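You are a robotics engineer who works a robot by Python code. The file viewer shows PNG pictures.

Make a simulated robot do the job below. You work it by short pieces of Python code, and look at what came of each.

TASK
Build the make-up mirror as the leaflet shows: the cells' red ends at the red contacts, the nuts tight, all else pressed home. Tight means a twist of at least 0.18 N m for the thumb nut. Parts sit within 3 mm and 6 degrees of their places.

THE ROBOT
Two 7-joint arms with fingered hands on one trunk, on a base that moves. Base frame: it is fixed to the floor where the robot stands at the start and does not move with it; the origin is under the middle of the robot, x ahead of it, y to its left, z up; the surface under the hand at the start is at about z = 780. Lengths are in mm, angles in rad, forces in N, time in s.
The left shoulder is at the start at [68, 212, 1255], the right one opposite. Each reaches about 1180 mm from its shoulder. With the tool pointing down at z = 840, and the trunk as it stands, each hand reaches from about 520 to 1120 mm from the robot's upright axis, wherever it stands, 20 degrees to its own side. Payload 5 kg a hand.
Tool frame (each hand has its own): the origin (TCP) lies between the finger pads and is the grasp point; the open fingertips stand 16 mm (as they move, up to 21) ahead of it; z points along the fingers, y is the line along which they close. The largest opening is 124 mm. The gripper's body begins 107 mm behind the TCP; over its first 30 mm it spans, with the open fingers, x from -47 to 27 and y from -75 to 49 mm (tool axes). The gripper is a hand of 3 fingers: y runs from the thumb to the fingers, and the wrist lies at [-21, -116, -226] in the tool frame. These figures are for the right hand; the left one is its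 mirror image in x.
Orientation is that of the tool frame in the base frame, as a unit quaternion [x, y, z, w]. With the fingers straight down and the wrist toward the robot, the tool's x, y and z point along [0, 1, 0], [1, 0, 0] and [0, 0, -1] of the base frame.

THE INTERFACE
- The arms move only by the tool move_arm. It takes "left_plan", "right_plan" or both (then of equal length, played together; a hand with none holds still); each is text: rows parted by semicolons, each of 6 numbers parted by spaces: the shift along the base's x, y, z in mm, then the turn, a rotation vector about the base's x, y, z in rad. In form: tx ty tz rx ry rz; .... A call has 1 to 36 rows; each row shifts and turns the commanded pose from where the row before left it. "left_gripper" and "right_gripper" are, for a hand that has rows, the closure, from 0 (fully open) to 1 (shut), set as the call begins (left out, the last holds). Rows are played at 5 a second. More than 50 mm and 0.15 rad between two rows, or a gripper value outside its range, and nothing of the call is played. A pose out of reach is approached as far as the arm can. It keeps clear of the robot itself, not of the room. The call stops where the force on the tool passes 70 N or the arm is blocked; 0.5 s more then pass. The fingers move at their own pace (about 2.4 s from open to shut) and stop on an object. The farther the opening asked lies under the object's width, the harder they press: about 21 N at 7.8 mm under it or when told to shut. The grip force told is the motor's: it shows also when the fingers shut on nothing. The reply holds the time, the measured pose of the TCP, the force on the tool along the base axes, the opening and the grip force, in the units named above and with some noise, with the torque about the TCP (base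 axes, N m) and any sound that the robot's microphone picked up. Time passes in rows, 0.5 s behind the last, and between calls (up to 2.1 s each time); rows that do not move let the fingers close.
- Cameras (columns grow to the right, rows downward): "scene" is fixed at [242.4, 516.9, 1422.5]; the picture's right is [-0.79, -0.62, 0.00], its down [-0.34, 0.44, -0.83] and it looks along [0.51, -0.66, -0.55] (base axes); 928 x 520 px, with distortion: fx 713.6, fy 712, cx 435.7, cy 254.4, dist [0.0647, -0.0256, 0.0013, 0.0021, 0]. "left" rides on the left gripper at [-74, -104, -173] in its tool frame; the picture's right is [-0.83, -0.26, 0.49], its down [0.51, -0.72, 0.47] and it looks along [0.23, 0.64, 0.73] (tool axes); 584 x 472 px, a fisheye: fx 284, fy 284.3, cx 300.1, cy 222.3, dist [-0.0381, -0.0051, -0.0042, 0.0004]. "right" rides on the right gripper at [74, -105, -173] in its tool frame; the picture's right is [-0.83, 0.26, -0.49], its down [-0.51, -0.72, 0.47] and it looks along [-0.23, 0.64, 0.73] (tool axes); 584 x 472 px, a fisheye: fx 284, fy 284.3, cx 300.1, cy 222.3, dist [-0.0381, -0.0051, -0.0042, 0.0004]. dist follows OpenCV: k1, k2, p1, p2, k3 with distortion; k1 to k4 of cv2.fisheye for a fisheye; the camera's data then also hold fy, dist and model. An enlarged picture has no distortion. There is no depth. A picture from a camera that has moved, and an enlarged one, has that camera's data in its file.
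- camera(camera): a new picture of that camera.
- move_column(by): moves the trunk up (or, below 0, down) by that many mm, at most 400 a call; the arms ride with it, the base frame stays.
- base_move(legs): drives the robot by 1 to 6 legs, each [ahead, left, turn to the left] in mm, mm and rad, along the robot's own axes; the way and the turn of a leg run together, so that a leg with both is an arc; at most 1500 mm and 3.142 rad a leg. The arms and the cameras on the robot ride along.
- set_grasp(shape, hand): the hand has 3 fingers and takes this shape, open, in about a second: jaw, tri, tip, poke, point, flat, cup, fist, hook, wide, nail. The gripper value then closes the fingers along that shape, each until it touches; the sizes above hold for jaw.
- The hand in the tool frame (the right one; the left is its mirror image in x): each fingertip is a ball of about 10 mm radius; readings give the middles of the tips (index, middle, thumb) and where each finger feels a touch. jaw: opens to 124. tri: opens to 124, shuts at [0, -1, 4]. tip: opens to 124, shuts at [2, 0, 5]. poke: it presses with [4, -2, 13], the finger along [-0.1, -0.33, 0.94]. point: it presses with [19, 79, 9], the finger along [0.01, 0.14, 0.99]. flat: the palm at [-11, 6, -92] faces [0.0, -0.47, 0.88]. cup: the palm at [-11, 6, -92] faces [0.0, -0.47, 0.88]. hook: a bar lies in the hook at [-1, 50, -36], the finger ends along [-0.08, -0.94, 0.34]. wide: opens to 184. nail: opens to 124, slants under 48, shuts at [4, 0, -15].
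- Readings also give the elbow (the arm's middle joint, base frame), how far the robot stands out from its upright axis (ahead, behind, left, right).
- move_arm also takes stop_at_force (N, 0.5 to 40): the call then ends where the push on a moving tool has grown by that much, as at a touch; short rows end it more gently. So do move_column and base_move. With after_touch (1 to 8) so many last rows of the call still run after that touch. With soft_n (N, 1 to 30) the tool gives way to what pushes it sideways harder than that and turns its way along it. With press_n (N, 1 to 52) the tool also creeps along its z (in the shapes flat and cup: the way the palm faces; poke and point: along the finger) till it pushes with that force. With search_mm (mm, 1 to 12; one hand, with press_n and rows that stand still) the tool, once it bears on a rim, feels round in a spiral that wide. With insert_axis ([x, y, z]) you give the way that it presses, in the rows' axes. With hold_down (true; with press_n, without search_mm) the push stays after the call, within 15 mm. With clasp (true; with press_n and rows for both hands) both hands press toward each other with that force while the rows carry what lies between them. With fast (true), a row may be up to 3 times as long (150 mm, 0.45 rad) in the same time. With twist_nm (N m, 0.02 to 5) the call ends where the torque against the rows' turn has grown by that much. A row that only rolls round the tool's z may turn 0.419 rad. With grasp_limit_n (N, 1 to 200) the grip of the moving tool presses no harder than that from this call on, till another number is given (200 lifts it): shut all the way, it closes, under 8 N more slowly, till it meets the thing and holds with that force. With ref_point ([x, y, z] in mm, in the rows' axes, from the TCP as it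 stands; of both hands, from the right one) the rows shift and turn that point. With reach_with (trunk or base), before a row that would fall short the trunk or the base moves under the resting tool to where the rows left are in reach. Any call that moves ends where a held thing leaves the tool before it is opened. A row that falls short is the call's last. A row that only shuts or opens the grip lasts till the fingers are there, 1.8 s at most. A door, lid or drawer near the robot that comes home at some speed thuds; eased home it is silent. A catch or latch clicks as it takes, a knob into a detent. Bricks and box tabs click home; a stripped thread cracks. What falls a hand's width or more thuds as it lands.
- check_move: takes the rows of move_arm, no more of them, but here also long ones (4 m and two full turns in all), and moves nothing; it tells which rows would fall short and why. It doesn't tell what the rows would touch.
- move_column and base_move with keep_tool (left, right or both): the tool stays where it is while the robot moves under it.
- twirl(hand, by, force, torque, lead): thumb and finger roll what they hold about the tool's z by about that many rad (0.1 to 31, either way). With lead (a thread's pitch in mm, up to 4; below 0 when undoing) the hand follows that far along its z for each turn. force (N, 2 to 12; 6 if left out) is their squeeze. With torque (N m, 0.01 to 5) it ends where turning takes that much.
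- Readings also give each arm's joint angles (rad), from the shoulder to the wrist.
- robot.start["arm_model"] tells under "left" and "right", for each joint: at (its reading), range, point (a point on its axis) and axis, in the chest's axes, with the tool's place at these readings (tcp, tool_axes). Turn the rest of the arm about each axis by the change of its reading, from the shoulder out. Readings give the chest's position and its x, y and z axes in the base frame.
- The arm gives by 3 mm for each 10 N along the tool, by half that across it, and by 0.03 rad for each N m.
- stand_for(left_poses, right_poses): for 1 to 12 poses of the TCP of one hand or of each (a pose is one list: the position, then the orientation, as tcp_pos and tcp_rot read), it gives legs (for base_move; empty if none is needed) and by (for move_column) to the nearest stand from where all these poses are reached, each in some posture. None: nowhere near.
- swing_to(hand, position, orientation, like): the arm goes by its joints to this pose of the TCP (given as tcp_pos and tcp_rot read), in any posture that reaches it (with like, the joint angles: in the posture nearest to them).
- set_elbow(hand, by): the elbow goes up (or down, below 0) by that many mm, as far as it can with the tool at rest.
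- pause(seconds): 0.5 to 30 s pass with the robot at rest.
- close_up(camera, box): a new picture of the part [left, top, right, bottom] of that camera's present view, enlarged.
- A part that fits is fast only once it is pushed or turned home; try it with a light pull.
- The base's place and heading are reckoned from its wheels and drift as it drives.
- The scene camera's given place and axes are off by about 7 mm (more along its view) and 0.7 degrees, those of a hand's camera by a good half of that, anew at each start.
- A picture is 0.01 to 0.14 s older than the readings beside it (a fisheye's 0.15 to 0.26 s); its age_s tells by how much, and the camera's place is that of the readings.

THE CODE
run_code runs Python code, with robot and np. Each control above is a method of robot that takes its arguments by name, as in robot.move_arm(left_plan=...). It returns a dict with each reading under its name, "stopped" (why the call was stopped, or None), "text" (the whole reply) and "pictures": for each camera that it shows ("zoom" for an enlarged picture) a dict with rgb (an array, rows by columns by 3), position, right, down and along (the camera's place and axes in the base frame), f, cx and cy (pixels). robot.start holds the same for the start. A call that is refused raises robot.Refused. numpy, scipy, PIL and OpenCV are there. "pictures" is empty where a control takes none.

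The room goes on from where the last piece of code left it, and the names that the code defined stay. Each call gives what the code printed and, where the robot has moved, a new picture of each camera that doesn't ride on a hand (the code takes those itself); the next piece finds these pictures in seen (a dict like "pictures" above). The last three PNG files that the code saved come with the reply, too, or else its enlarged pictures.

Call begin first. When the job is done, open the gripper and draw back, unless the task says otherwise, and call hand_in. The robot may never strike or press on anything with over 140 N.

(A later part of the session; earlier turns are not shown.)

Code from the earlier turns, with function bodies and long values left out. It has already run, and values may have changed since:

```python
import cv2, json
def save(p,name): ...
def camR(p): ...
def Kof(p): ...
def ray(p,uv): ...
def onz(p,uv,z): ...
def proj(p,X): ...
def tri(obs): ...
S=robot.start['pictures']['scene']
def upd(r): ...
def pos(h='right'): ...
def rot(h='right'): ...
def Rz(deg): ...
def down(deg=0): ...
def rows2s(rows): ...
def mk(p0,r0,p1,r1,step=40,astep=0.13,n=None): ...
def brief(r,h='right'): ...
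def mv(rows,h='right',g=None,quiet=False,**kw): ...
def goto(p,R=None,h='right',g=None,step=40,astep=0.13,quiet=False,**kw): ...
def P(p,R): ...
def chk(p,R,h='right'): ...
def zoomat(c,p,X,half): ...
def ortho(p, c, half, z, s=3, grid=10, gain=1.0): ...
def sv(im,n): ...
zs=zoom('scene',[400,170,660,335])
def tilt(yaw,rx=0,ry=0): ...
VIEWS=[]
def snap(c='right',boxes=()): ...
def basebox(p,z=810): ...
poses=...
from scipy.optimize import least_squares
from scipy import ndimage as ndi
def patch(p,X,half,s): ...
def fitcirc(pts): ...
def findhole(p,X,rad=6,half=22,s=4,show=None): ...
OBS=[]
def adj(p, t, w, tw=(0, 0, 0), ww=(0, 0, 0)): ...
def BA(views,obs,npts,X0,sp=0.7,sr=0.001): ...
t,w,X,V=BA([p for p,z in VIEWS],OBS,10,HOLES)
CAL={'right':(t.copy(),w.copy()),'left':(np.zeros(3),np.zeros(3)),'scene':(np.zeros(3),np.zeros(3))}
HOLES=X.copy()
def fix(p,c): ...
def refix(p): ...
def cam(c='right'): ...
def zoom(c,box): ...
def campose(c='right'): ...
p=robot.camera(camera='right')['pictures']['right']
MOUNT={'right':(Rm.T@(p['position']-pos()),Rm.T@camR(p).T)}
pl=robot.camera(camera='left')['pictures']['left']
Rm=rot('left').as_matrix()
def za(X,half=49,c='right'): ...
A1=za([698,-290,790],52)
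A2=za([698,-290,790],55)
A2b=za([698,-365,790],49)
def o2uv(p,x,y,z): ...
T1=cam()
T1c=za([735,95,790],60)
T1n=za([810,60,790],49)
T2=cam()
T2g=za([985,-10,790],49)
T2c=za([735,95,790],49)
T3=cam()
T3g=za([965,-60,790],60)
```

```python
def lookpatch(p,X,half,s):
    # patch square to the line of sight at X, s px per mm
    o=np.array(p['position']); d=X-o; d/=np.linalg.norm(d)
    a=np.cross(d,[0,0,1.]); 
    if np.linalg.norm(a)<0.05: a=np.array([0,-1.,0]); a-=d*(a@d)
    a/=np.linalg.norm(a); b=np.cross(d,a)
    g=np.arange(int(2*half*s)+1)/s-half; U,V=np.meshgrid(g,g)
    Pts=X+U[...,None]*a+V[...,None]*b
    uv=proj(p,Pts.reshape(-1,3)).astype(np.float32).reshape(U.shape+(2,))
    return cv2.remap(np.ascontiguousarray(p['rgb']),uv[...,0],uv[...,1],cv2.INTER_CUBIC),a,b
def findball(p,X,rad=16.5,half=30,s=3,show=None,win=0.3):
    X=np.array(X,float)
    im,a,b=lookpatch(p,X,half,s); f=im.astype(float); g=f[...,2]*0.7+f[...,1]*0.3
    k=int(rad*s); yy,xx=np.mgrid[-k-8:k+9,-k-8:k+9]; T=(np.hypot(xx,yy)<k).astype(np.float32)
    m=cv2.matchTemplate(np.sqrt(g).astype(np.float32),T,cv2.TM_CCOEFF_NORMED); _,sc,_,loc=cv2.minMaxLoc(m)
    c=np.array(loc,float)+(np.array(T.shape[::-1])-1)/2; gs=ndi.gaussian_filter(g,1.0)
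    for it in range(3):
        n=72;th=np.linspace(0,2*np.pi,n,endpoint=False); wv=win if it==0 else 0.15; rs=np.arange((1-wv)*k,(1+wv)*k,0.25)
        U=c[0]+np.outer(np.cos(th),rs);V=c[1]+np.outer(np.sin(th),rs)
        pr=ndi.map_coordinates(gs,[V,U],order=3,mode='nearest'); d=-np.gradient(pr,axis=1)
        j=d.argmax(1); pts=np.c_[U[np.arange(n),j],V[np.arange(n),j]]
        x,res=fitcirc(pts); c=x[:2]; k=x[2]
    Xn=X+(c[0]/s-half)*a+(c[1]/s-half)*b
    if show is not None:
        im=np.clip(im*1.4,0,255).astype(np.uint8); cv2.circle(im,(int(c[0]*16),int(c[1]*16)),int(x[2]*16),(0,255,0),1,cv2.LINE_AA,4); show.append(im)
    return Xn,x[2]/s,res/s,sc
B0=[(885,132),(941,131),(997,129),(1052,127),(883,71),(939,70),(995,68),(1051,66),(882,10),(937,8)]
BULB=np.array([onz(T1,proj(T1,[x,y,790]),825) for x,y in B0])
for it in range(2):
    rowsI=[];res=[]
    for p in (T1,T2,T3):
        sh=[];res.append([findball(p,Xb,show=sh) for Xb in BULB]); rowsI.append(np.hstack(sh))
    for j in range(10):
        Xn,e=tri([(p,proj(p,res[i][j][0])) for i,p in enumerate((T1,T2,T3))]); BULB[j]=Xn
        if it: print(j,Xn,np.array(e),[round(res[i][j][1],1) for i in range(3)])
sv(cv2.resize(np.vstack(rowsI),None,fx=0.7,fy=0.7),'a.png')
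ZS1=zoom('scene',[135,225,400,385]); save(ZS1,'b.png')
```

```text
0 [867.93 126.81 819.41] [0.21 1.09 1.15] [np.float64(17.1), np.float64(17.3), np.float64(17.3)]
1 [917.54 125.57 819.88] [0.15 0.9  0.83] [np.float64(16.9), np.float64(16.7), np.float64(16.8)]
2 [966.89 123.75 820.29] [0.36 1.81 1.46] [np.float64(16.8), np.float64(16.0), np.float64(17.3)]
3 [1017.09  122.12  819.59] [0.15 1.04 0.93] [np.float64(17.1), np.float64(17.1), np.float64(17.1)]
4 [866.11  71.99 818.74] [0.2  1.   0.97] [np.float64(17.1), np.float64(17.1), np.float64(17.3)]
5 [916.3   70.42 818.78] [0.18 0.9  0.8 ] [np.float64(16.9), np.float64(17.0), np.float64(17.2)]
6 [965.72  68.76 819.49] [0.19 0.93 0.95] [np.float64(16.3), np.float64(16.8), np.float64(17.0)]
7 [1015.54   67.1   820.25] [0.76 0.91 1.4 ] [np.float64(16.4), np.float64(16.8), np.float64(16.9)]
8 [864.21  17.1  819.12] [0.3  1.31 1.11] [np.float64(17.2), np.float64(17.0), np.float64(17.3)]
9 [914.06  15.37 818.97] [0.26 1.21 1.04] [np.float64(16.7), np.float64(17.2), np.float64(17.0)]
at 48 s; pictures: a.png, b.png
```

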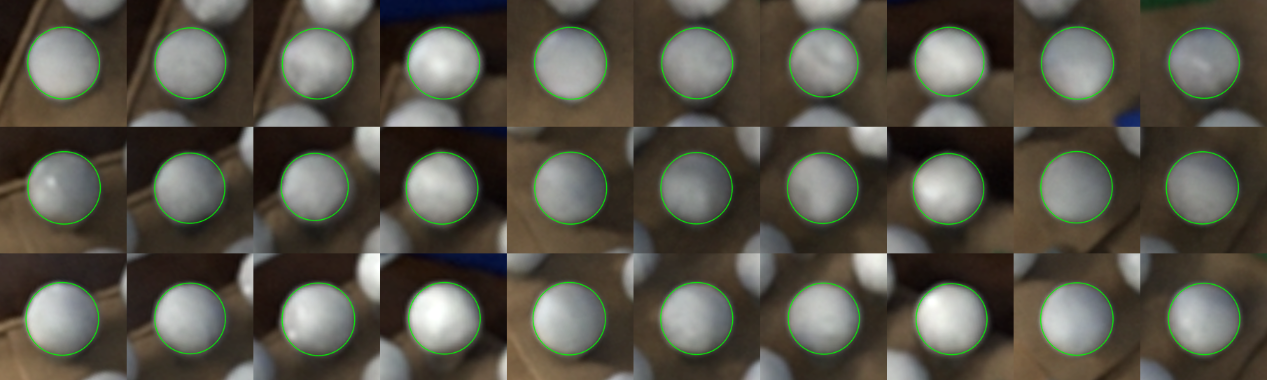

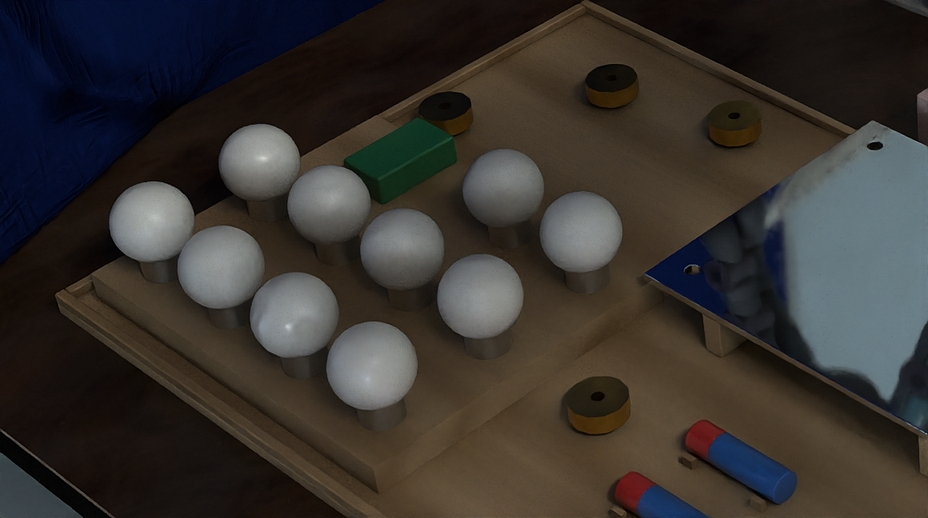

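```python
bu=[(372,366),(294,314),(221,266),(152,222),(480,296),(402,249),(329,205),(259,163),(581,232),(503,188)]
SO=[]
sh=[]
for j,uv in enumerate(bu):
    Xg=onz(ZS1,uv,BULB[j,2]); Xn,rad,res_,sc=findball(ZS1,Xg,rad=17.3,half=24,show=sh,win=0.12); SO.append((ZS1,proj(ZS1,Xn),BULB[j])); print(np.round(proj(ZS1,Xn)-uv,1),round(rad,1),end=' ')
hs=[(813,-208),(752,-208),(691,-207),(631,-207),(821.5,-301),(822,-395),(814.5,-489),(753,-489),(692,-488),(631,-488)]
sh2=[]
for j,(x,y) in enumerate(hs):
    Xn,rad,res_,sc=findhole(zs,np.array([x,y,810.]),rad=6.3,half=18,show=sh2); SO.append((zs,proj(zs,Xn),HOLES[j]))
sv(np.vstack([np.hstack(sh),np.hstack(sh2)]),'a.png')
def f(x): return np.concatenate([(proj(adj(p,x[:3],x[3:]),Xw)-uv) for p,uv,Xw in SO]+[x[:3]/15,x[3:]/0.02])
o=least_squares(f,np.zeros(6),x_scale='jac',loss='soft_l1'); print(o.x[:3],np.degrees(o.x[3:])); print(o.fun[:-6].reshape(-1,2).T)
CAL['scene']=(o.x[:3],o.x[3:])
zs=fix(zs,'scene'); ZS1=refix(ZS1)
```

```text
[-0.4 -0.8] 17.6 [-0.   0.4] 17.5 [-0.2  0.7] 17.5 [-0.7 -0.9] 17.4 [-0.1 -0.2] 17.5 [ 0.1 -0.2] 17.4 [-0.4 -0.8] 17.3 [-0.1 -1.2] 17.3 [-0.4 -0.4] 17.5 [ 0.1 -0.1] 17.5 [-4.5  -2.27 -3.8 ] [-1.01  0.23  0.55]
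[[-0.36 -0.51  0.63  0.8  -0.61 -0.72  0.07  0.1  -0.9  -0.35  3.72  2.56  1.11 -0.84  3.03  1.33  0.37 -0.51 -1.77 -3.18]
 [ 0.75  0.11 -1.15 -0.54  2.41  1.57  0.17 -1.63  1.86  1.46 -2.1  -1.83 -2.48 -1.78 -1.31 -0.76  0.41  0.87  1.39  1.12]]
at 48 s; pictures: a.png
```

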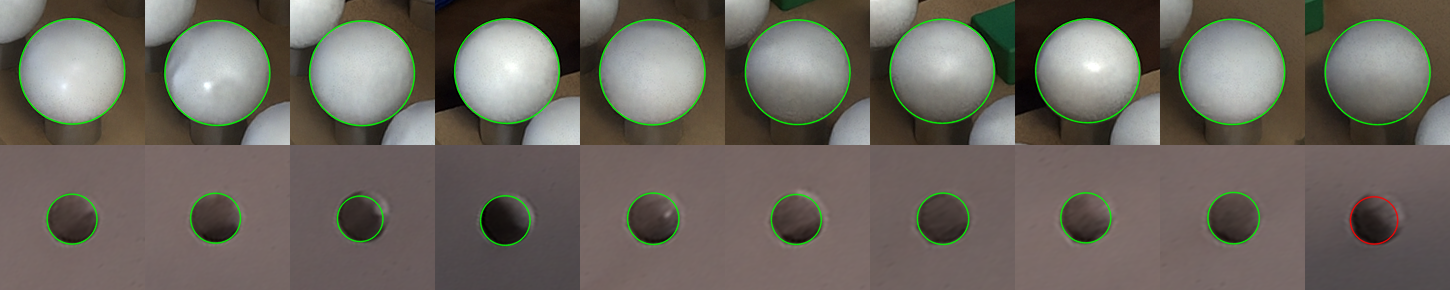

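```python
def rawp(p):
    q=dict(p)
    if 'raw' in p: q.update(p['raw']); q.pop('raw')
    return q
HV=[p for p,z in VIEWS]+[rawp(T1),rawp(T2),rawp(T3)]
HO=list(OBS)
for i,p in enumerate((T1,T2,T3)):
    for j in range(10): HO.append((8+i,10+j,proj(p,res[i][j][0])))
    for j in range(10):
        uv=proj(p,HOLES[j])
        if 5<uv[0]<579 and 5<uv[1]<467:
            Xn,rad,rs_,sc=findhole(p,HOLES[j])
            if sc>0.8 and rs_<0.35 and 4.5<rad<7: HO.append((8+i,j,proj(p,Xn))); print(i,j,Xn-HOLES[j])
SOr=[(rawp(p),uv,(10+k if k<10 else k-10)) for k,(p,uv,_) in enumerate(SO)]
def JBA(sf=1e-5,sp=0.6,sr=0.001,zt=None):
    nv=len(HV)
    def unpack(x):
        X=np.c_[x[15:55].reshape(-1,2),np.r_[np.full(10,x[13]),np.full(10,x[14])]]
        return x[:3],x[3:6],x[6:9],x[9:12],x[12],X,x[55:].reshape(nv,6)
    byv=[[(j,uv) for ii,j,uv in HO if ii==i] for i in range(nv)]
    def f(x):
        t,w,ts,ws,df,X,V=unpack(x); r=[t/3,w/0.006,ts/10,ws/0.015,[df/sf],(V[:,:3]/sp).ravel(),(V[:,3:]/sr).ravel()]
        if zt: r.append([(x[13]-zt)/0.5])
        for i in range(nv):
            q=adj(HV[i],t,w,V[i,:3],V[i,3:]); q['f']*=1+df; q['fy']*=1+df
            r.append(((proj(q,X[[j for j,_ in byv[i]]])-np.array([uv for _,uv in byv[i]]))/0.2).ravel())
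        for grp in (SOr[:10],SOr[10:]):
            r.append(((proj(adj(grp[0][0],ts,ws),X[[j for _,_,j in grp]])-np.array([uv for _,uv,_ in grp]))/0.4).ravel())
        return np.concatenate(r)
    x0=np.r_[np.zeros(13),807,819,HOLES[:,:2].ravel(),BULB[:,:2].ravel(),np.zeros(6*nv)]
    o=least_squares(f,x0,loss='soft_l1',x_scale='jac',max_nfev=40)
    t,w,ts,ws,df,X,V=unpack(o.x)
    print('cost',o.cost,'hand',t,np.degrees(w),'scene',ts,np.degrees(ws),'df',df*100,'z',o.x[13:15])
    print('spans',np.linalg.norm(X[0]-X[6]),np.linalg.norm(X[0]-X[3]),np.linalg.norm(X[10]-X[13]),np.linalg.norm(X[10]-X[18]))
    print(np.c_[V[:,:3],np.degrees(V[:,3:])].T); print(o.fun[-40:].reshape(-1,2).T*0.4)
    return t,w,ts,ws,df,X,V
J1=JBA(); J2=JBA(sf=0.02)
```

```text
0 0 [1.03 4.59 0.  ]
0 1 [1.36 3.88 0.  ]
0 5 [1.75 3.4  0.  ]
1 0 [3.37 2.7  0.  ]
2 0 [1.1  1.39 0.  ]
2 1 [1.14 1.55 0.  ]
2 7 [0.63 1.39 0.  ]
Traceback (most recent call last):
  File "code21", line 38, in <module>
    J1=JBA(); J2=JBA(sf=0.02)
  File "code21", line 32, in JBA
    o=least_squares(f,x0,loss='soft_l1',x_scale='jac',max_nfev=40)
  File "code21", line 27, in f
    r.append(((proj(q,X[[j for j,_ in byv[i]]])-np.array([uv for _,uv in byv[i]]))/0.2).ravel())
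               ~~~~^^^^^^^^^^^^^^^^^^^^^^^^^^^^
  File "code4", line 27, in proj
    uv=cv2.fisheye.projectPoints(c.reshape(-1,1,3),np.zeros(3),np.zeros(3),K,np.array(p['dist'],float).reshape(4,1))[0].reshape(-1,2)
       ^^^^^^^^^^^^^^^^^^^^^^^^^^^^^^^^^^^^^^^^^^^^^^^^^^^^^^^^^^^^^^^^^^^^^^^^^^^^^^^^^^^^^^^^^^^^^^^^^^^^^^^^^^^^^^^^^^^^^^^^
AttributeError: 'NoneType' object has no attribute 'reshape'
at 48 s; pictures: none, as the robot has not moved
```

```python
for j in range(6):
    Xn,rad,rs_,sc=findhole(HV[6],HOLES[j]+[0,0,2]); HO.append((6,j,proj(HV[6],Xn)))
J1=JBA(); J2=JBA(sf=0.02)
```

```text
cost 52.25708662840397 hand [ 0.9  -3.18 -4.6 ] [-0.14 -0.01  0.06] scene [-3.54 -0.31 -2.06] [-0.79  0.16  0.84] df -1.0420811493626856e-06 z [809.01 824.42]
spans 269.04172655252097 179.20869562148792 149.14734228026796 109.53854602076508
[[ 0.28  0.04 -0.12  0.77 -0.16 -0.79  0.59 -0.39  0.02 -0.94  0.48]
 [ 0.47 -0.34  0.51  0.28 -0.04  0.06 -0.75 -0.07 -0.25 -0.48  0.54]
 [ 0.07 -0.12  0.86  0.19  0.01 -0.02  0.56 -0.42 -0.18 -0.53 -0.12]
 [ 0.03  0.01  0.02  0.01 -0.   -0.   -0.04  0.   -0.01 -0.01  0.01]
 [-0.01 -0.    0.   -0.03  0.01  0.03 -0.05  0.02  0.03  0.01 -0.  ]
 [-0.04  0.01  0.    0.01  0.    0.02  0.02 -0.03 -0.   -0.1   0.07]]
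[[-0.07 -0.45 -0.03  0.12  0.22  0.04  0.04 -0.14 -0.08  0.16  0.15  0.09  0.09 -0.28  0.22 -0.07 -0.04  0.06 -0.04 -0.09]
 [-0.23  0.32  0.11  0.2  -0.07 -0.2   0.05 -0.04 -0.09 -0.1   0.1   0.28 -0.4   0.21 -0.02 -0.36 -0.05  0.11  0.33 -0.17]]
cost 52.2426391633576 hand [ 0.9  -3.17 -4.5 ] [-0.13 -0.01  0.06] scene [-3.53 -0.32 -2.07] [-0.79  0.16  0.84] df -0.027822697422882625 z [809.02 824.43]
spans 269.04736909037496 179.2134676492955 149.14756033182493 109.54230428250528
[[ 0.28  0.04 -0.13  0.77 -0.16 -0.79  0.59 -0.4   0.02 -0.94  0.49]
 [ 0.47 -0.34  0.51  0.28 -0.04  0.06 -0.75 -0.07 -0.25 -0.48  0.54]
 [ 0.08 -0.12  0.86  0.19  0.   -0.02  0.55 -0.4  -0.19 -0.53 -0.12]
 [ 0.03  0.01  0.02  0.01 -0.   -0.   -0.04  0.   -0.01 -0.01  0.01]
 [-0.01 -0.    0.   -0.03  0.01  0.03 -0.05  0.02  0.03  0.01 -0.  ]
 [-0.04  0.01  0.    0.01  0.    0.02  0.02 -0.03 -0.   -0.1   0.07]]
[[-0.06 -0.44 -0.03  0.11  0.22  0.05  0.04 -0.14 -0.08  0.16  0.14  0.09  0.09 -0.28  0.22 -0.07 -0.04  0.07 -0.04 -0.09]
 [-0.23  0.33  0.11  0.2  -0.07 -0.21  0.05 -0.03 -0.1  -0.1   0.1   0.28 -0.4   0.21 -0.02 -0.36 -0.05  0.11  0.34 -0.17]]
at 48 s; pictures: none, as the robot has not moved
```

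```python
def useJ(J):
    global HOLES,BULB
    t,w,ts,ws,df,X,V=J; CAL['right']=(t,w); CAL['scene']=(ts,ws); HOLES=X[:10].copy(); BULB=X[10:].copy()
useJ(J1); print(HOLES,BULB)
r=goto([700,-60,940],tilt(0))
ims=[]
for shp in ('tip','nail'):
    r=upd(robot.set_grasp(shape=shp,hand='right')); print(shp,r['right_grip_width'],r['right_fingertips'])
    for g in (0.5,0.7,0.8,0.9,1.0):
        r=mv([[0]*6]*2,g=g,quiet=True) if False else mv([[0]*6],g=g,quiet=True)
        print(g,r['clock'],r['right_grip_width'],r['right_grip_force'],r['right_fingertips'])
        if g==0.8:
            ims.append(za(pos()+[0,0,25],45,'scene')['rgb'][:,200:720]); ims.append(cv2.resize(za(pos(),70)['rgb'],(518,518)))
sv(np.vstack([np.hstack(ims[:2]),np.hstack(ims[2:])]),'a.png')
```

```text
[[ 797.43 -187.84  809.01]
 [ 737.63 -186.72  809.01]
 [ 677.8  -185.49  809.01]
 [ 618.25 -184.41  809.01]
 [ 803.49 -277.71  809.01]
 [ 801.72 -367.34  809.01]
 [ 791.94 -456.83  809.01]
 [ 732.03 -455.56  809.01]
 [ 672.39 -454.42  809.01]
 [ 612.59 -453.18  809.01]] [[ 866.88  126.66  824.42]
 [ 916.56  125.34  824.42]
 [ 966.17  123.58  824.42]
 [1015.95  121.92  824.42]
 [ 864.86   71.84  824.42]
 [ 914.81   70.22  824.42]
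 [ 964.49   68.67  824.42]
 [1014.44   66.99  824.42]
 [ 863.01   17.19  824.42]
 [ 912.67   15.47  824.42]]
t=49.8 right [697.8 -58.1 940.9] rv [0.   0.   0.16] F [-0.2, -1.3, -0.1] M [-0.01, -0.04, -0.02] w 123.8 gf 0.0 
    right joints allow a turn about the tool's z of: [1.571, -4.189]
tip 116.0 [[-0.1, 70.7, 2.4], [-12.5, -3.1, -54.5], [0.1, -71.5, 1.8]]
0.5 52.5 61.8 0.1 [[0.4, 40.6, 4.0], [-13.5, -3.8, -56.7], [-0.6, -42.9, 3.8]]
0.7 54.0 36.2 0.0 [[1.0, 25.7, 4.3], [-13.2, -5.1, -57.6], [0.2, -27.8, 3.3]]
0.8 55.1 24.1 0.0 [[1.6, 20.6, 5.3], [-12.5, -3.5, -57.2], [-0.3, -23.1, 2.7]]
0.9 56.2 14.5 0.1 [[3.4, 15.1, 5.7], [-13.1, -3.5, -56.2], [-0.2, -16.8, 2.4]]
1.0 57.5 0.1 20.6 [[4.4, 5.6, 4.1], [-13.0, -3.5, -58.5], [0.2, -9.1, 3.7]]
nail 110.8 [[0.0, 68.0, 4.1], [-13.2, -3.9, -57.4], [0.4, -64.7, 4.1]]
0.5 60.4 62.5 0.0 [[0.9, 40.7, -3.3], [-13.2, -3.9, -57.4], [0.2, -41.9, -4.5]]
0.7 61.9 37.3 0.1 [[4.0, 28.2, -15.5], [-13.2, -3.9, -57.4], [2.8, -29.1, -17.2]]
0.8 63.2 25.7 0.0 [[5.5, 20.7, -15.2], [-13.2, -3.9, -57.4], [2.7, -23.2, -16.7]]
0.9 64.7 12.5 0.0 [[5.0, 15.7, -13.8], [-13.2, -3.9, -57.4], [3.3, -16.8, -16.7]]
1.0 65.8 0.1 21.1 [[6.4, 5.9, -13.9], [-13.7, -4.3, -58.1], [3.5, -8.8, -17.4]]
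at 66 s; pictures: scene, a.png
```

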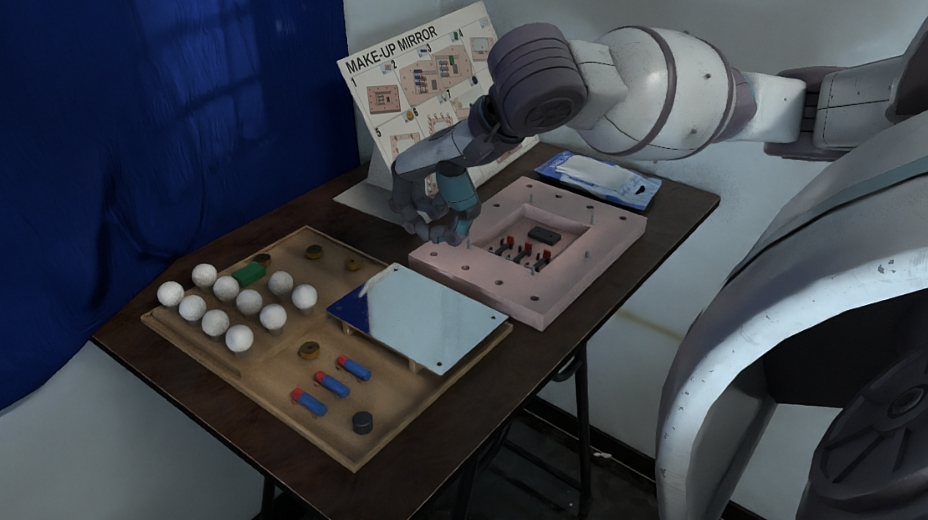

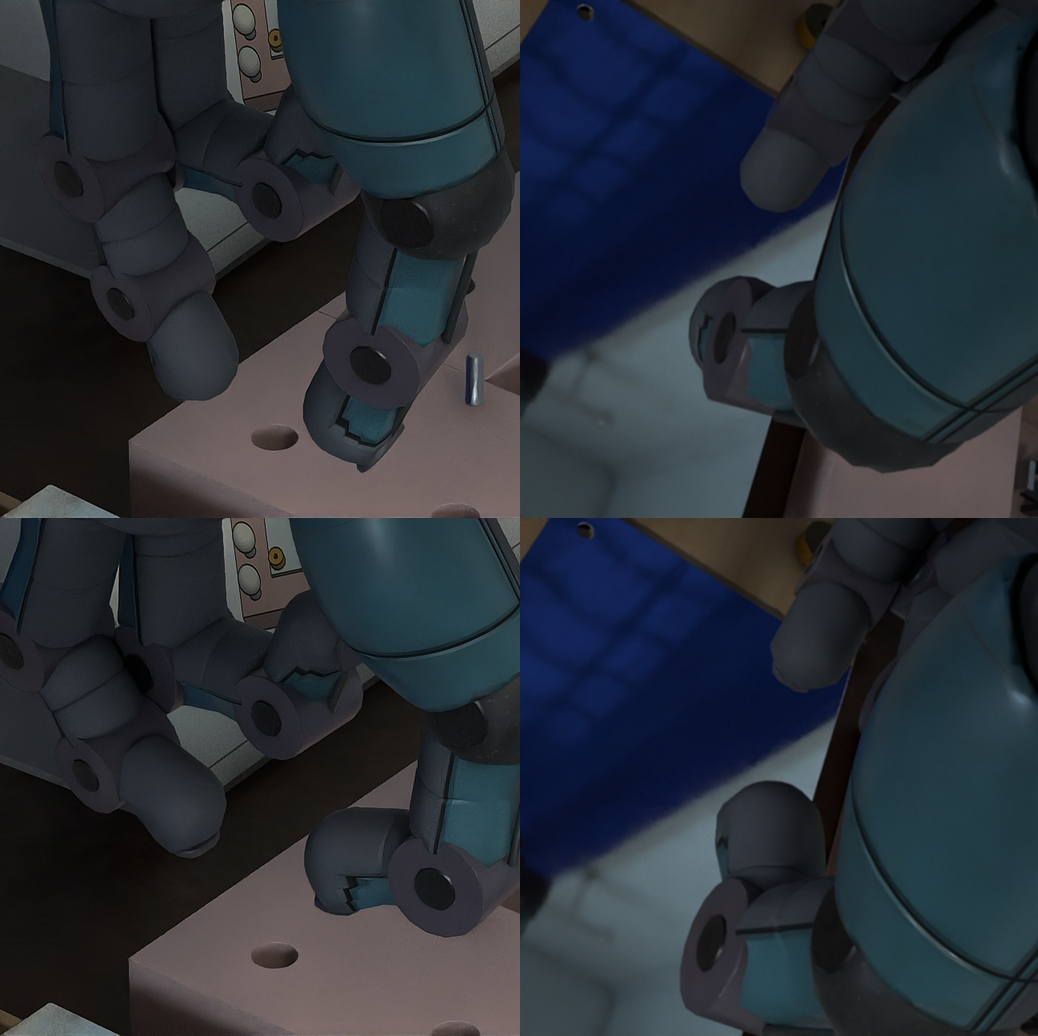

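```python
r=upd(robot.set_grasp(shape='tip',hand='right'))
r=goto([620,-260,845],tilt(0),g=0.93)
r=mv([[0]*6]); print(r['right_fingertips'])
r=mv([[0,0,-1.5,0,0,0]]*22,stop_at_force=2.5); print(r['text'])
r=upd(robot.pause(seconds=0.5)); brief(r); print(r['right_fingertips'])
z1=za([620,-260,820],45,'scene'); save(z1,'a.png')
z2=za([620,-260,812],49); save(z2,'b.png')
```

```text
t=68.5 right [ 620.8 -262.3  841.6] rv [ 0.16  0.32 -0.16] F [0.4, -0.3, -0.2] M [-0.01, 0.01, 0.01] w 29.1 gf 0.1 
    right joints allow a turn about the tool's z of: [1.92, -3.84]
t=69.4 right [ 621.7 -261.7  842.2] rv [ 0.16  0.49 -0.16] F [-0.3, 0.1, -0.2] M [-0.03, 0.0, 0.0] w 7.0 gf 0.0 
    right joints allow a turn about the tool's z of: [1.92, -3.84]
[[2.7, 13.4, 4.3], [-12.3, -4.3, -57.4], [-0.4, -15.1, 4.0]]
t=72.3 right [ 620.7 -261.8  827.8] rv [ 0.32  0.32 -0.16] F [-0.4, -0.6, 0.1] M [0.03, 0.01, -0.04] w 7.5 gf 0.1 STOP:stopped in row 12 (right hand): the force on the tool changed by as much as was asked; the commanded pose now lies on the row's line, as far along as the tool got
    right joints allow a turn about the tool's z of: [1.92, -0.524] | stopped in row 12 (right hand): the force on the tool changed by as much as was asked; the commanded pose now lies on the row's line, as far along as the tool got
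clock: 72.3
left_tcp_pos: [824.7, 646.0, 1018.7]
left_tcp_rot: [0.708, 0.706, 0.0, 0.0]
left_ft_force: [0.7, 0.8, 0.3]
left_moment: [-0.02, 0.01, -0.02]
left_grip_width: 123.7
left_grip_force: 0.1
left_shape: jaw
left_fingertips: [[-9.0, 71.3, 3.8], [16.4, 71.4, 4.7], [0.2, -71.4, 1.4]]
left_joint angles: [0.927, 0.995, -0.072, 1.798, 0.956, -1.47, 0.23]
left_elbow: [320.5, 738.5, 1039.1]
right_tcp_pos: [620.7, -261.8, 827.8]
right_tcp_rot: [0.708, 0.706, 0.0, -0.004]
right_ft_force: [-0.4, -0.6, 0.1]
right_moment: [0.03, 0.01, -0.04]
right_grip_width: 7.5
right_grip_force: 0.1
right_shape: tip
right_fingertips: [[2.7, 13.4, 4.3], [-12.1, -4.7, -56.0], [-0.4, -15.1, 4.0]]
right_touch: [[6.9, 16.8, 16.8], -, -]
right_joint angles: [0.744, 1.536, -0.813, 2.306, 0.557, -0.85, 1.159]
right_elbow: [205.5, -562.3, 1223.7]
right joints allow a turn about the tool's z of: [1.92, -0.524]
trunk travel left (down, up): [-448.0, 116.0]
robot x, y, heading: [100.8, 128.0, -0.005]
stands out: [817.0, 260.0, 700.0, 771.0]
chest position: [153.0, 128.2, 1263.5]
chest axes: [[0.8994, -0.003, -0.437], [0.0033, 1.0, 0.0], [0.437, -0.0015, 0.8995]]
stopped in row 12 (right hand): the force on the tool changed by as much as was asked; the commanded pose now lies on the row's line, as far along as the tool got
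t=72.8 right [ 620.8 -261.8  827.9] rv [ 0.16  0.49 -0.32] F [0.1, -0.3, 0.7] M [0.0, -0.02, -0.06] w 7.5 gf 0.0 
[[2.7, 13.4, 4.3], [-12.1, -4.7, -56.0], [-0.4, -15.1, 4.0]]
at 73 s; pictures: scene, a.png, b.png
```

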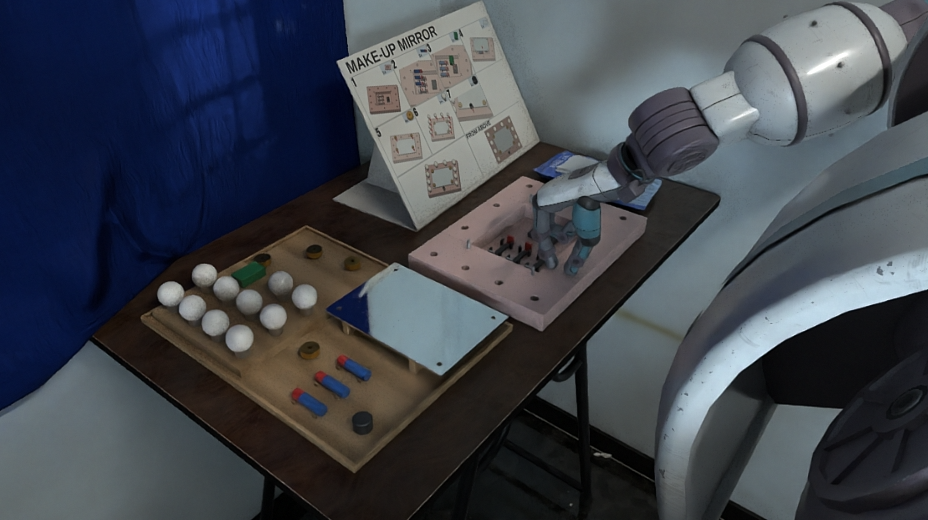

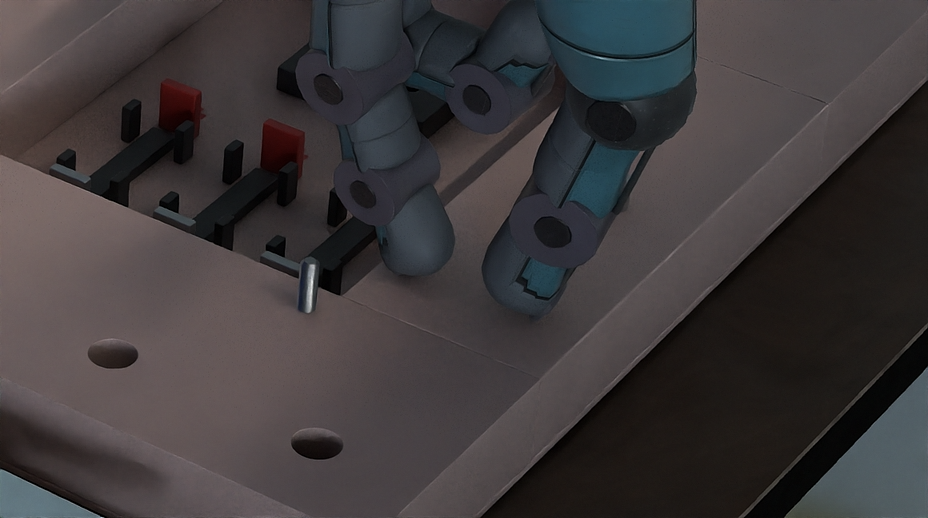

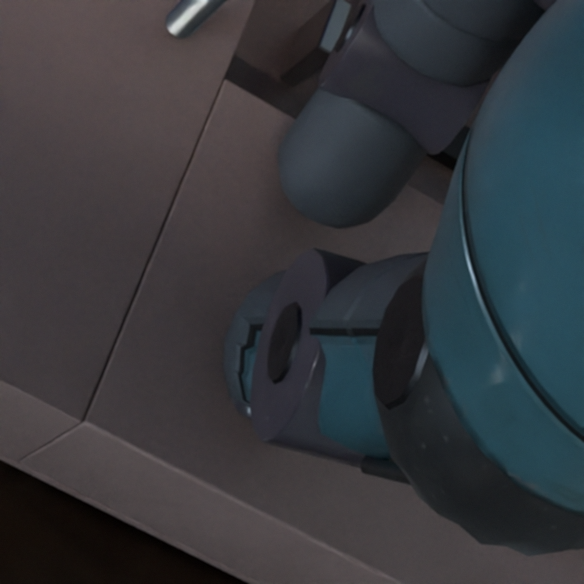

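```python
r=mv([[0,0,25,0,0,0]]*3)
J3=JBA(zt=810); useJ(J3)
Rc0=np.array([[-0.83,0.26,-0.49],[-0.51,-0.72,0.47],[-0.23,0.64,0.73]]).T
Rcs=[];Ts=[]
cmd=np.array([700.,-380,960]); prev=np.array([699.9,-381.2,960.7]); cmd=prev.copy()
Rc=MOUNT['right'][1]
for (p,z),(q,R) in zip(VIEWS,poses):
    cmd=cmd+np.array(q)-prev; prev=p['tcp']
    Rm=camR(p).T@Rc.T
    tc=p['position']-Rm@np.array([74,-105,-173.])
    print('read-cam',p['tcp']-tc,'cam-cmd',tc-cmd,'read-cmd',p['tcp']-cmd)
```

```text
t=74.0 right [ 619.9 -260.6  904.7] rv [ 0.    0.32 -0.32] F [-0.5, 0.0, -0.4] M [0.02, -0.03, -0.03] w 7.2 gf 0.0 
    right joints allow a turn about the tool's z of: [1.222, -3.84]
cost 52.431119396059785 hand [ 1.29 -3.6  -5.24] [-0.14 -0.01  0.05] scene [-3.51 -1.02 -2.41] [-0.79  0.16  0.84] df -1.2078556265953486e-06 z [809.91 825.33]
spans 269.00880234450796 179.1790636106776 149.11713183606292 109.52146316398378
[[ 0.34  0.1  -0.23  0.71 -0.1  -0.75  0.46 -0.45  0.03 -0.92  0.5 ]
 [ 0.47 -0.33  0.54  0.46 -0.09  0.06 -0.59 -0.18 -0.28 -0.47  0.53]
 [ 0.09 -0.11  0.89  0.2   0.02 -0.01  0.6  -0.38 -0.18 -0.52 -0.11]
 [ 0.03  0.01  0.02  0.02 -0.   -0.   -0.03 -0.   -0.01 -0.01  0.01]
 [-0.01 -0.    0.01 -0.03  0.    0.03 -0.04  0.02  0.03  0.01 -0.  ]
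 [-0.04  0.01  0.    0.01  0.    0.02  0.02 -0.03 -0.   -0.1   0.07]]
[[-0.07 -0.45 -0.03  0.12  0.22  0.04  0.04 -0.14 -0.08  0.16  0.15  0.1   0.09 -0.28  0.22 -0.07 -0.04  0.06 -0.04 -0.09]
 [-0.23  0.32  0.11  0.2  -0.07 -0.2   0.05 -0.04 -0.09 -0.1   0.09  0.27 -0.4   0.21 -0.02 -0.36 -0.05  0.11  0.34 -0.17]]
read-cam [1.73 0.11 0.8 ] cam-cmd [-1.43 -0.81 -0.5 ] read-cmd [ 0.3 -0.7  0.3]
read-cam [0.23 1.67 0.31] cam-cmd [-1.53 -0.67 -0.11] read-cmd [-1.3  1.   0.2]
read-cam [-0.48  1.48  1.88] cam-cmd [ 1.28 -1.38 -3.08] read-cmd [ 0.8  0.1 -1.2]
read-cam [1.89 0.85 1.1 ] cam-cmd [ 0.31 -0.55 -0.5 ] read-cmd [2.2 0.3 0.6]
read-cam [-1.62  0.    1.37] cam-cmd [1.32 1.5  0.03] read-cmd [-0.3  1.5  1.4]
read-cam [1.3  0.95 0.03] cam-cmd [-1.2   0.45  0.57] read-cmd [0.1 1.4 0.6]
read-cam [ 1.83 -0.02  1.91] cam-cmd [ 0.17  1.02 -2.11] read-cmd [ 2.   1.  -0.2]
read-cam [-0.78  0.29 -0.09] cam-cmd [-0.32  2.21 -0.61] read-cmd [-1.1  2.5 -0.7]
at 74 s; pictures: scene
```

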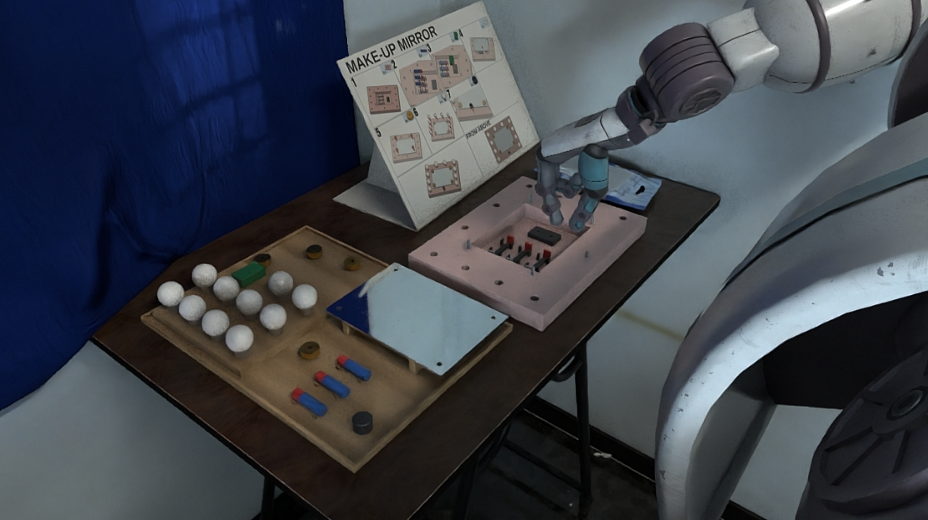

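```python
def procrustes(A,B):
    a=A.mean(0);b=B.mean(0);H=(A-a).T@(B-b);th=np.arctan2(H[0,1]-H[1,0],H[0,0]+H[1,1]);return th,b,a
HL=np.array([[90,135],[30,135],[-30,135],[-90,135],[98,45],[98,-45],[90,-135],[30,-135],[-30,-135],[-90,-135.]])
th,b,a=procrustes(HL,HOLES[:,:2]); BYAW=np.degrees(th); BC=np.r_[b-Rz(BYAW).apply(np.r_[a,0])[:2],0]
def B(x,y,z=0): return BC+Rz(BYAW).apply([x,y,0])+[0,0,z]
def Binv(X): return Rz(-BYAW).apply(np.array(X)-BC)
print(BYAW,BC,np.array([Binv(h) for h in HOLES]).T)
A1,A2,A2b,T1,T2,T3,T1c,T1n,T2g,T2c,T3g,zs,ZS1=[refix(q) for q in (A1,A2,A2b,T1,T2,T3,T1c,T1n,T2g,T2c,T3g,zs,ZS1)]
r=goto([700,-100,930],tilt(0),quiet=True)
ZP=za(B(0,5,797),43,'scene')
def up(p,box=None,k=2,gain=1.6,grid=20,pts=None,lines=None):
    im=p['rgb']; H,W=im.shape[:2]
    if box is None: box=[0,0,W,H]
    x0,y0,x1,y1=[int(v) for v in box]; x0=max(x0,0);y0=max(y0,0);x1=min(x1,W);y1=min(y1,H)
    im=cv2.resize(np.ascontiguousarray(im[y0:y1,x0:x1]),None,fx=k,fy=k,interpolation=cv2.INTER_CUBIC)
    im=np.clip(255*(np.clip(im/255.*gain,0,1))**0.8,0,255).astype(np.uint8)
    tr=lambda uv:(int(round(((uv[0]-x0+0.5)*k-0.5)*16)),int(round(((uv[1]-y0+0.5)*k-0.5)*16)))
    if grid:
        for u in range(-(-x0//grid)*grid,x1,grid):
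            uu=int((u-x0+0.5)*k); cv2.line(im,(uu,0),(uu,6),(255,255,0),1); cv2.putText(im,str(u),(uu-10,16),0,0.33,(255,255,0),1)
            for v in range(-(-y0//grid)*grid,y1,grid): cv2.circle(im,(uu,int((v-y0+0.5)*k)),1,(255,255,0),-1)
        for v in range(-(-y0//grid)*grid,y1,grid):
            vv=int((v-y0+0.5)*k); cv2.putText(im,str(v),(0,vv+4),0,0.33,(255,255,0),1)
    if pts is not None:
        for uv in proj(p,np.array(pts,float).reshape(-1,3)): cv2.circle(im,tr(uv),32,(0,255,0),-1,cv2.LINE_AA,4)
    if lines is not None:
        for L in lines:
            uv=proj(p,np.array(L,float))
            for i in range(len(uv)-1): cv2.line(im,tr(uv[i]),tr(uv[i+1]),(0,255,0),1,cv2.LINE_AA,4)
    return im
sv(up(ZP,[130,100,730,440],2.5),'a.png'); sv(up(A1,None,2),'b.png')
```

```text
-1.1626270349275045 [ 704.96 -320.5     0.  ] [[  89.76   29.96  -29.87  -89.42   97.65   97.71   89.76   29.84  -29.79  -89.6 ]
 [ 134.55  134.45  134.46  134.33   44.84  -44.8  -134.46 -134.42 -134.49 -134.47]
 [ 809.91  809.91  809.91  809.91  809.91  809.91  809.91  809.91  809.91  809.91]]
at 76 s; pictures: scene, a.png, b.png
```

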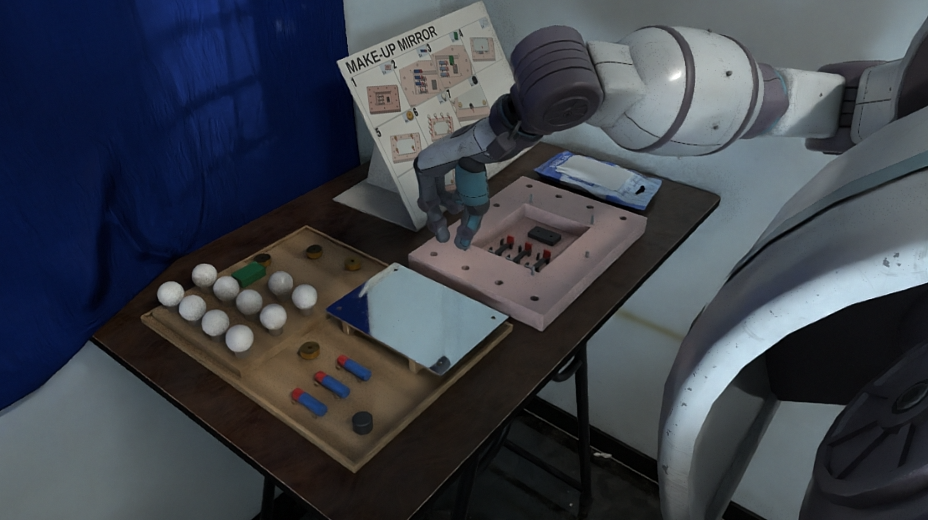

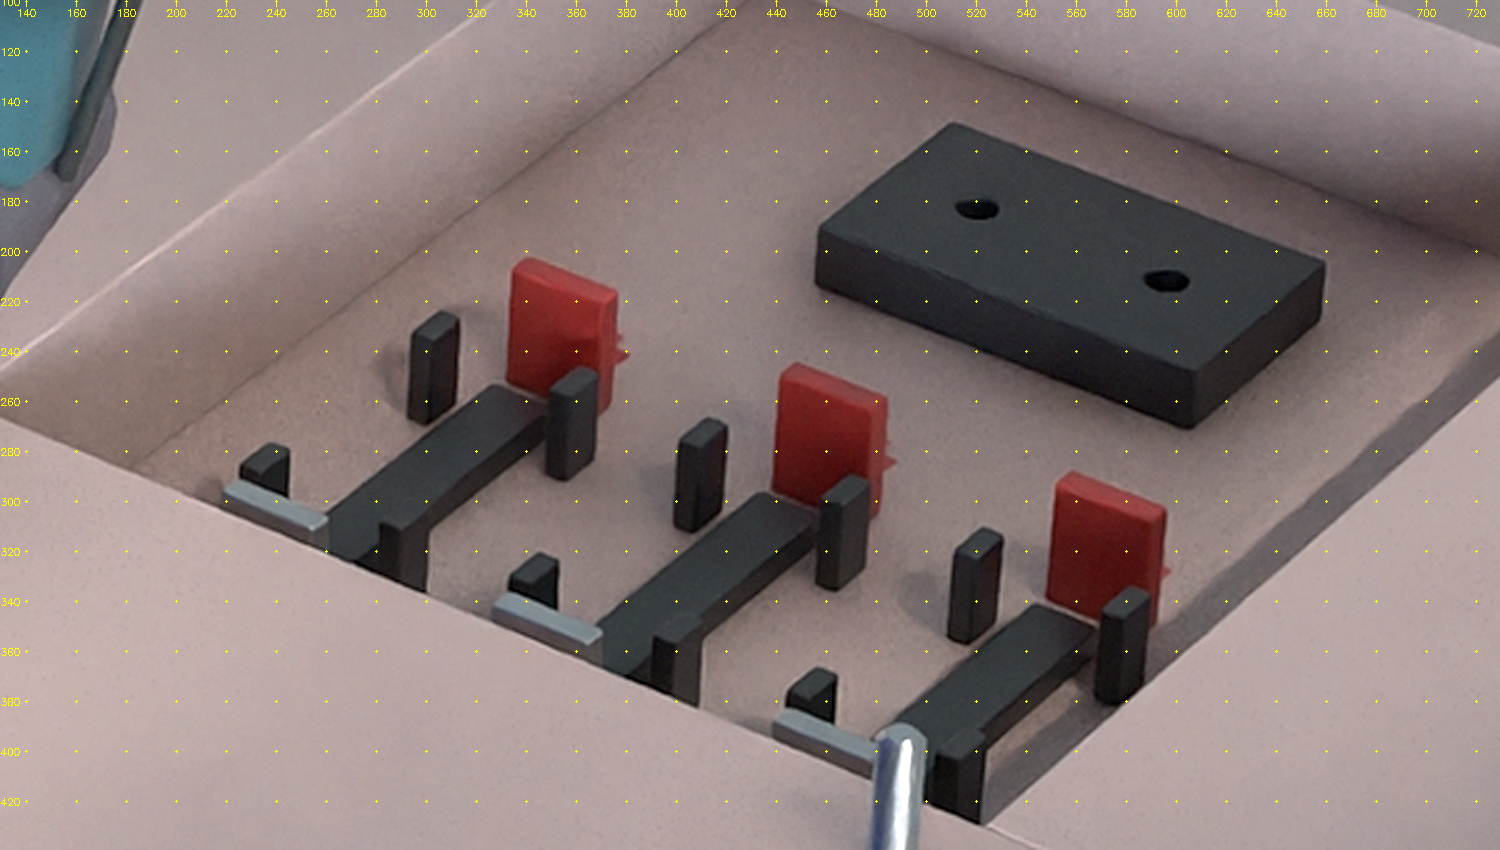

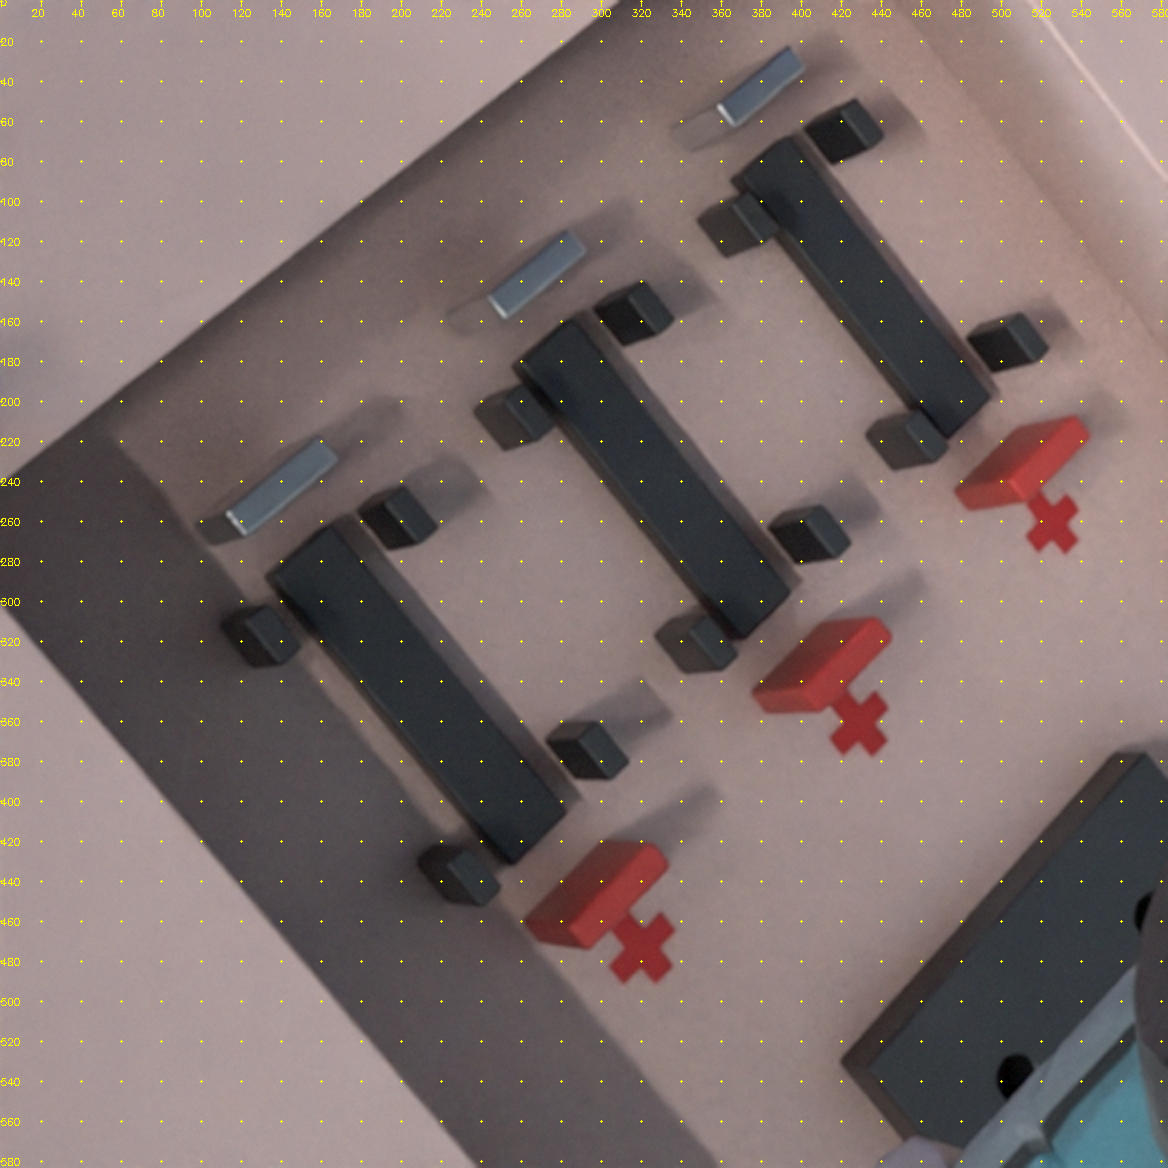

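```python
def un(U,V,k,x0=0,y0=0): return (x0+(U+0.5)/k-0.5,y0+(V+0.5)/k-0.5)
F=[('red mid',(833,382),(846,665)),('red far',(564,277),(1047,462)),('red near',(1112,492),(615,896)),('sil mid',(548,618),(537,274)),('sil far',(277,505),(761,86)),('post far',(704,428),(828,528)),('post near',(845,486),(715,644)),('saddle',(764,492),(790,592)),('sock near',(1167,281),(1015,1078)),('sock corner',(1196,372),(868,1072))]
for n,a,b in F:
    X,e=tri([(ZP,un(*a,2.5,130,100)),(A1,un(*b,2))]); print(n,Binv(X),np.array(e))
for uv in [(977,209),(1167,281),(953,123),(1326,262),(1196,372),(819,228)]: print(Binv(onz(ZP,un(*uv,2.5,130,100),790.5)))
def orthoB(p,c,half,z,s=6,gain=1.6,grid=5,yaw=None,C=None):
    hx,hy=(half,half) if np.isscalar(half) else half
    xs=c[0]+hx-np.arange(int(2*hx*s))/s; ys=c[1]+hy-np.arange(int(2*hy*s))/s
    Y,X=np.meshgrid(ys,xs)
    Pw=(BC if C is None else np.array(C))+Rz(BYAW if yaw is None else yaw).apply(np.c_[X.ravel(),Y.ravel(),np.full(X.size,z)])
    uv=proj(p,Pw).astype(np.float32).reshape(X.shape+(2,))
    im=cv2.remap(np.ascontiguousarray(p['rgb']),uv[...,0],uv[...,1],cv2.INTER_CUBIC)
    im=np.clip(255*(np.clip(im/255.*gain,0,1))**0.8,0,255).astype(np.uint8)
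    if grid:
        ov=im.copy()
        for x in np.arange(np.ceil(xs[-1]/grid)*grid,xs[0],grid):
            v=int(round((xs[0]-x)*s)); cv2.line(ov,(0,v),(im.shape[1],v),(255,255,0),1)
            for q in (im,ov): cv2.putText(q,'%d'%x,(0,v-2),0,0.35,(255,255,0),1)
        for y in np.arange(np.ceil(ys[-1]/grid)*grid,ys[0],grid):
            u=int(round((ys[0]-y)*s)); cv2.line(ov,(u,0),(u,im.shape[0]),(255,255,0),1)
            for q in (im,ov): cv2.putText(q,'%d'%y,(u+2,10),0,0.35,(255,255,0),1)
        im=cv2.addWeighted(im,0.75,ov,0.25,0)
    return im
sv(np.hstack([orthoB(q,[0,32],(50,35),797,s=9) for q in (A1,A2)]),'a.png')
sv(orthoB(zs,[0,0],(125,165),810,s=4,grid=10,gain=1.2),'b.png')
```

```text
red mid [  0.72   5.82 798.62] [0.06 0.06]
red far [ 34.62   5.64 798.26] [0.05 0.05]
red near [-33.49   6.16 798.94] [0.12 0.12]
sil mid [  0.87  59.97 798.15] [0.33 0.33]
sil far [ 34.62  60.09 798.32] [0.48 0.48]
post far [  9.62  17.28 795.39] [0.44 0.44]
post near [ -7.89  16.73 794.81] [0.13 0.13]
saddle [  4.47  13.   787.13] [0.57 0.57]
sock near [-10.9  -43.56 790.57] [0.2 0.2]
sock corner [-22.74 -30.11 790.54] [0.05 0.05]
[ 12.88 -43.55 790.5 ]
[-11.04 -43.71 790.5 ]
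[ 24.35 -57.04 790.5 ]
[-22.71 -57.48 790.5 ]
[-22.76 -30.17 790.5 ]
[ 24.47 -29.77 790.5 ]
at 76 s; pictures: a.png, b.png
```

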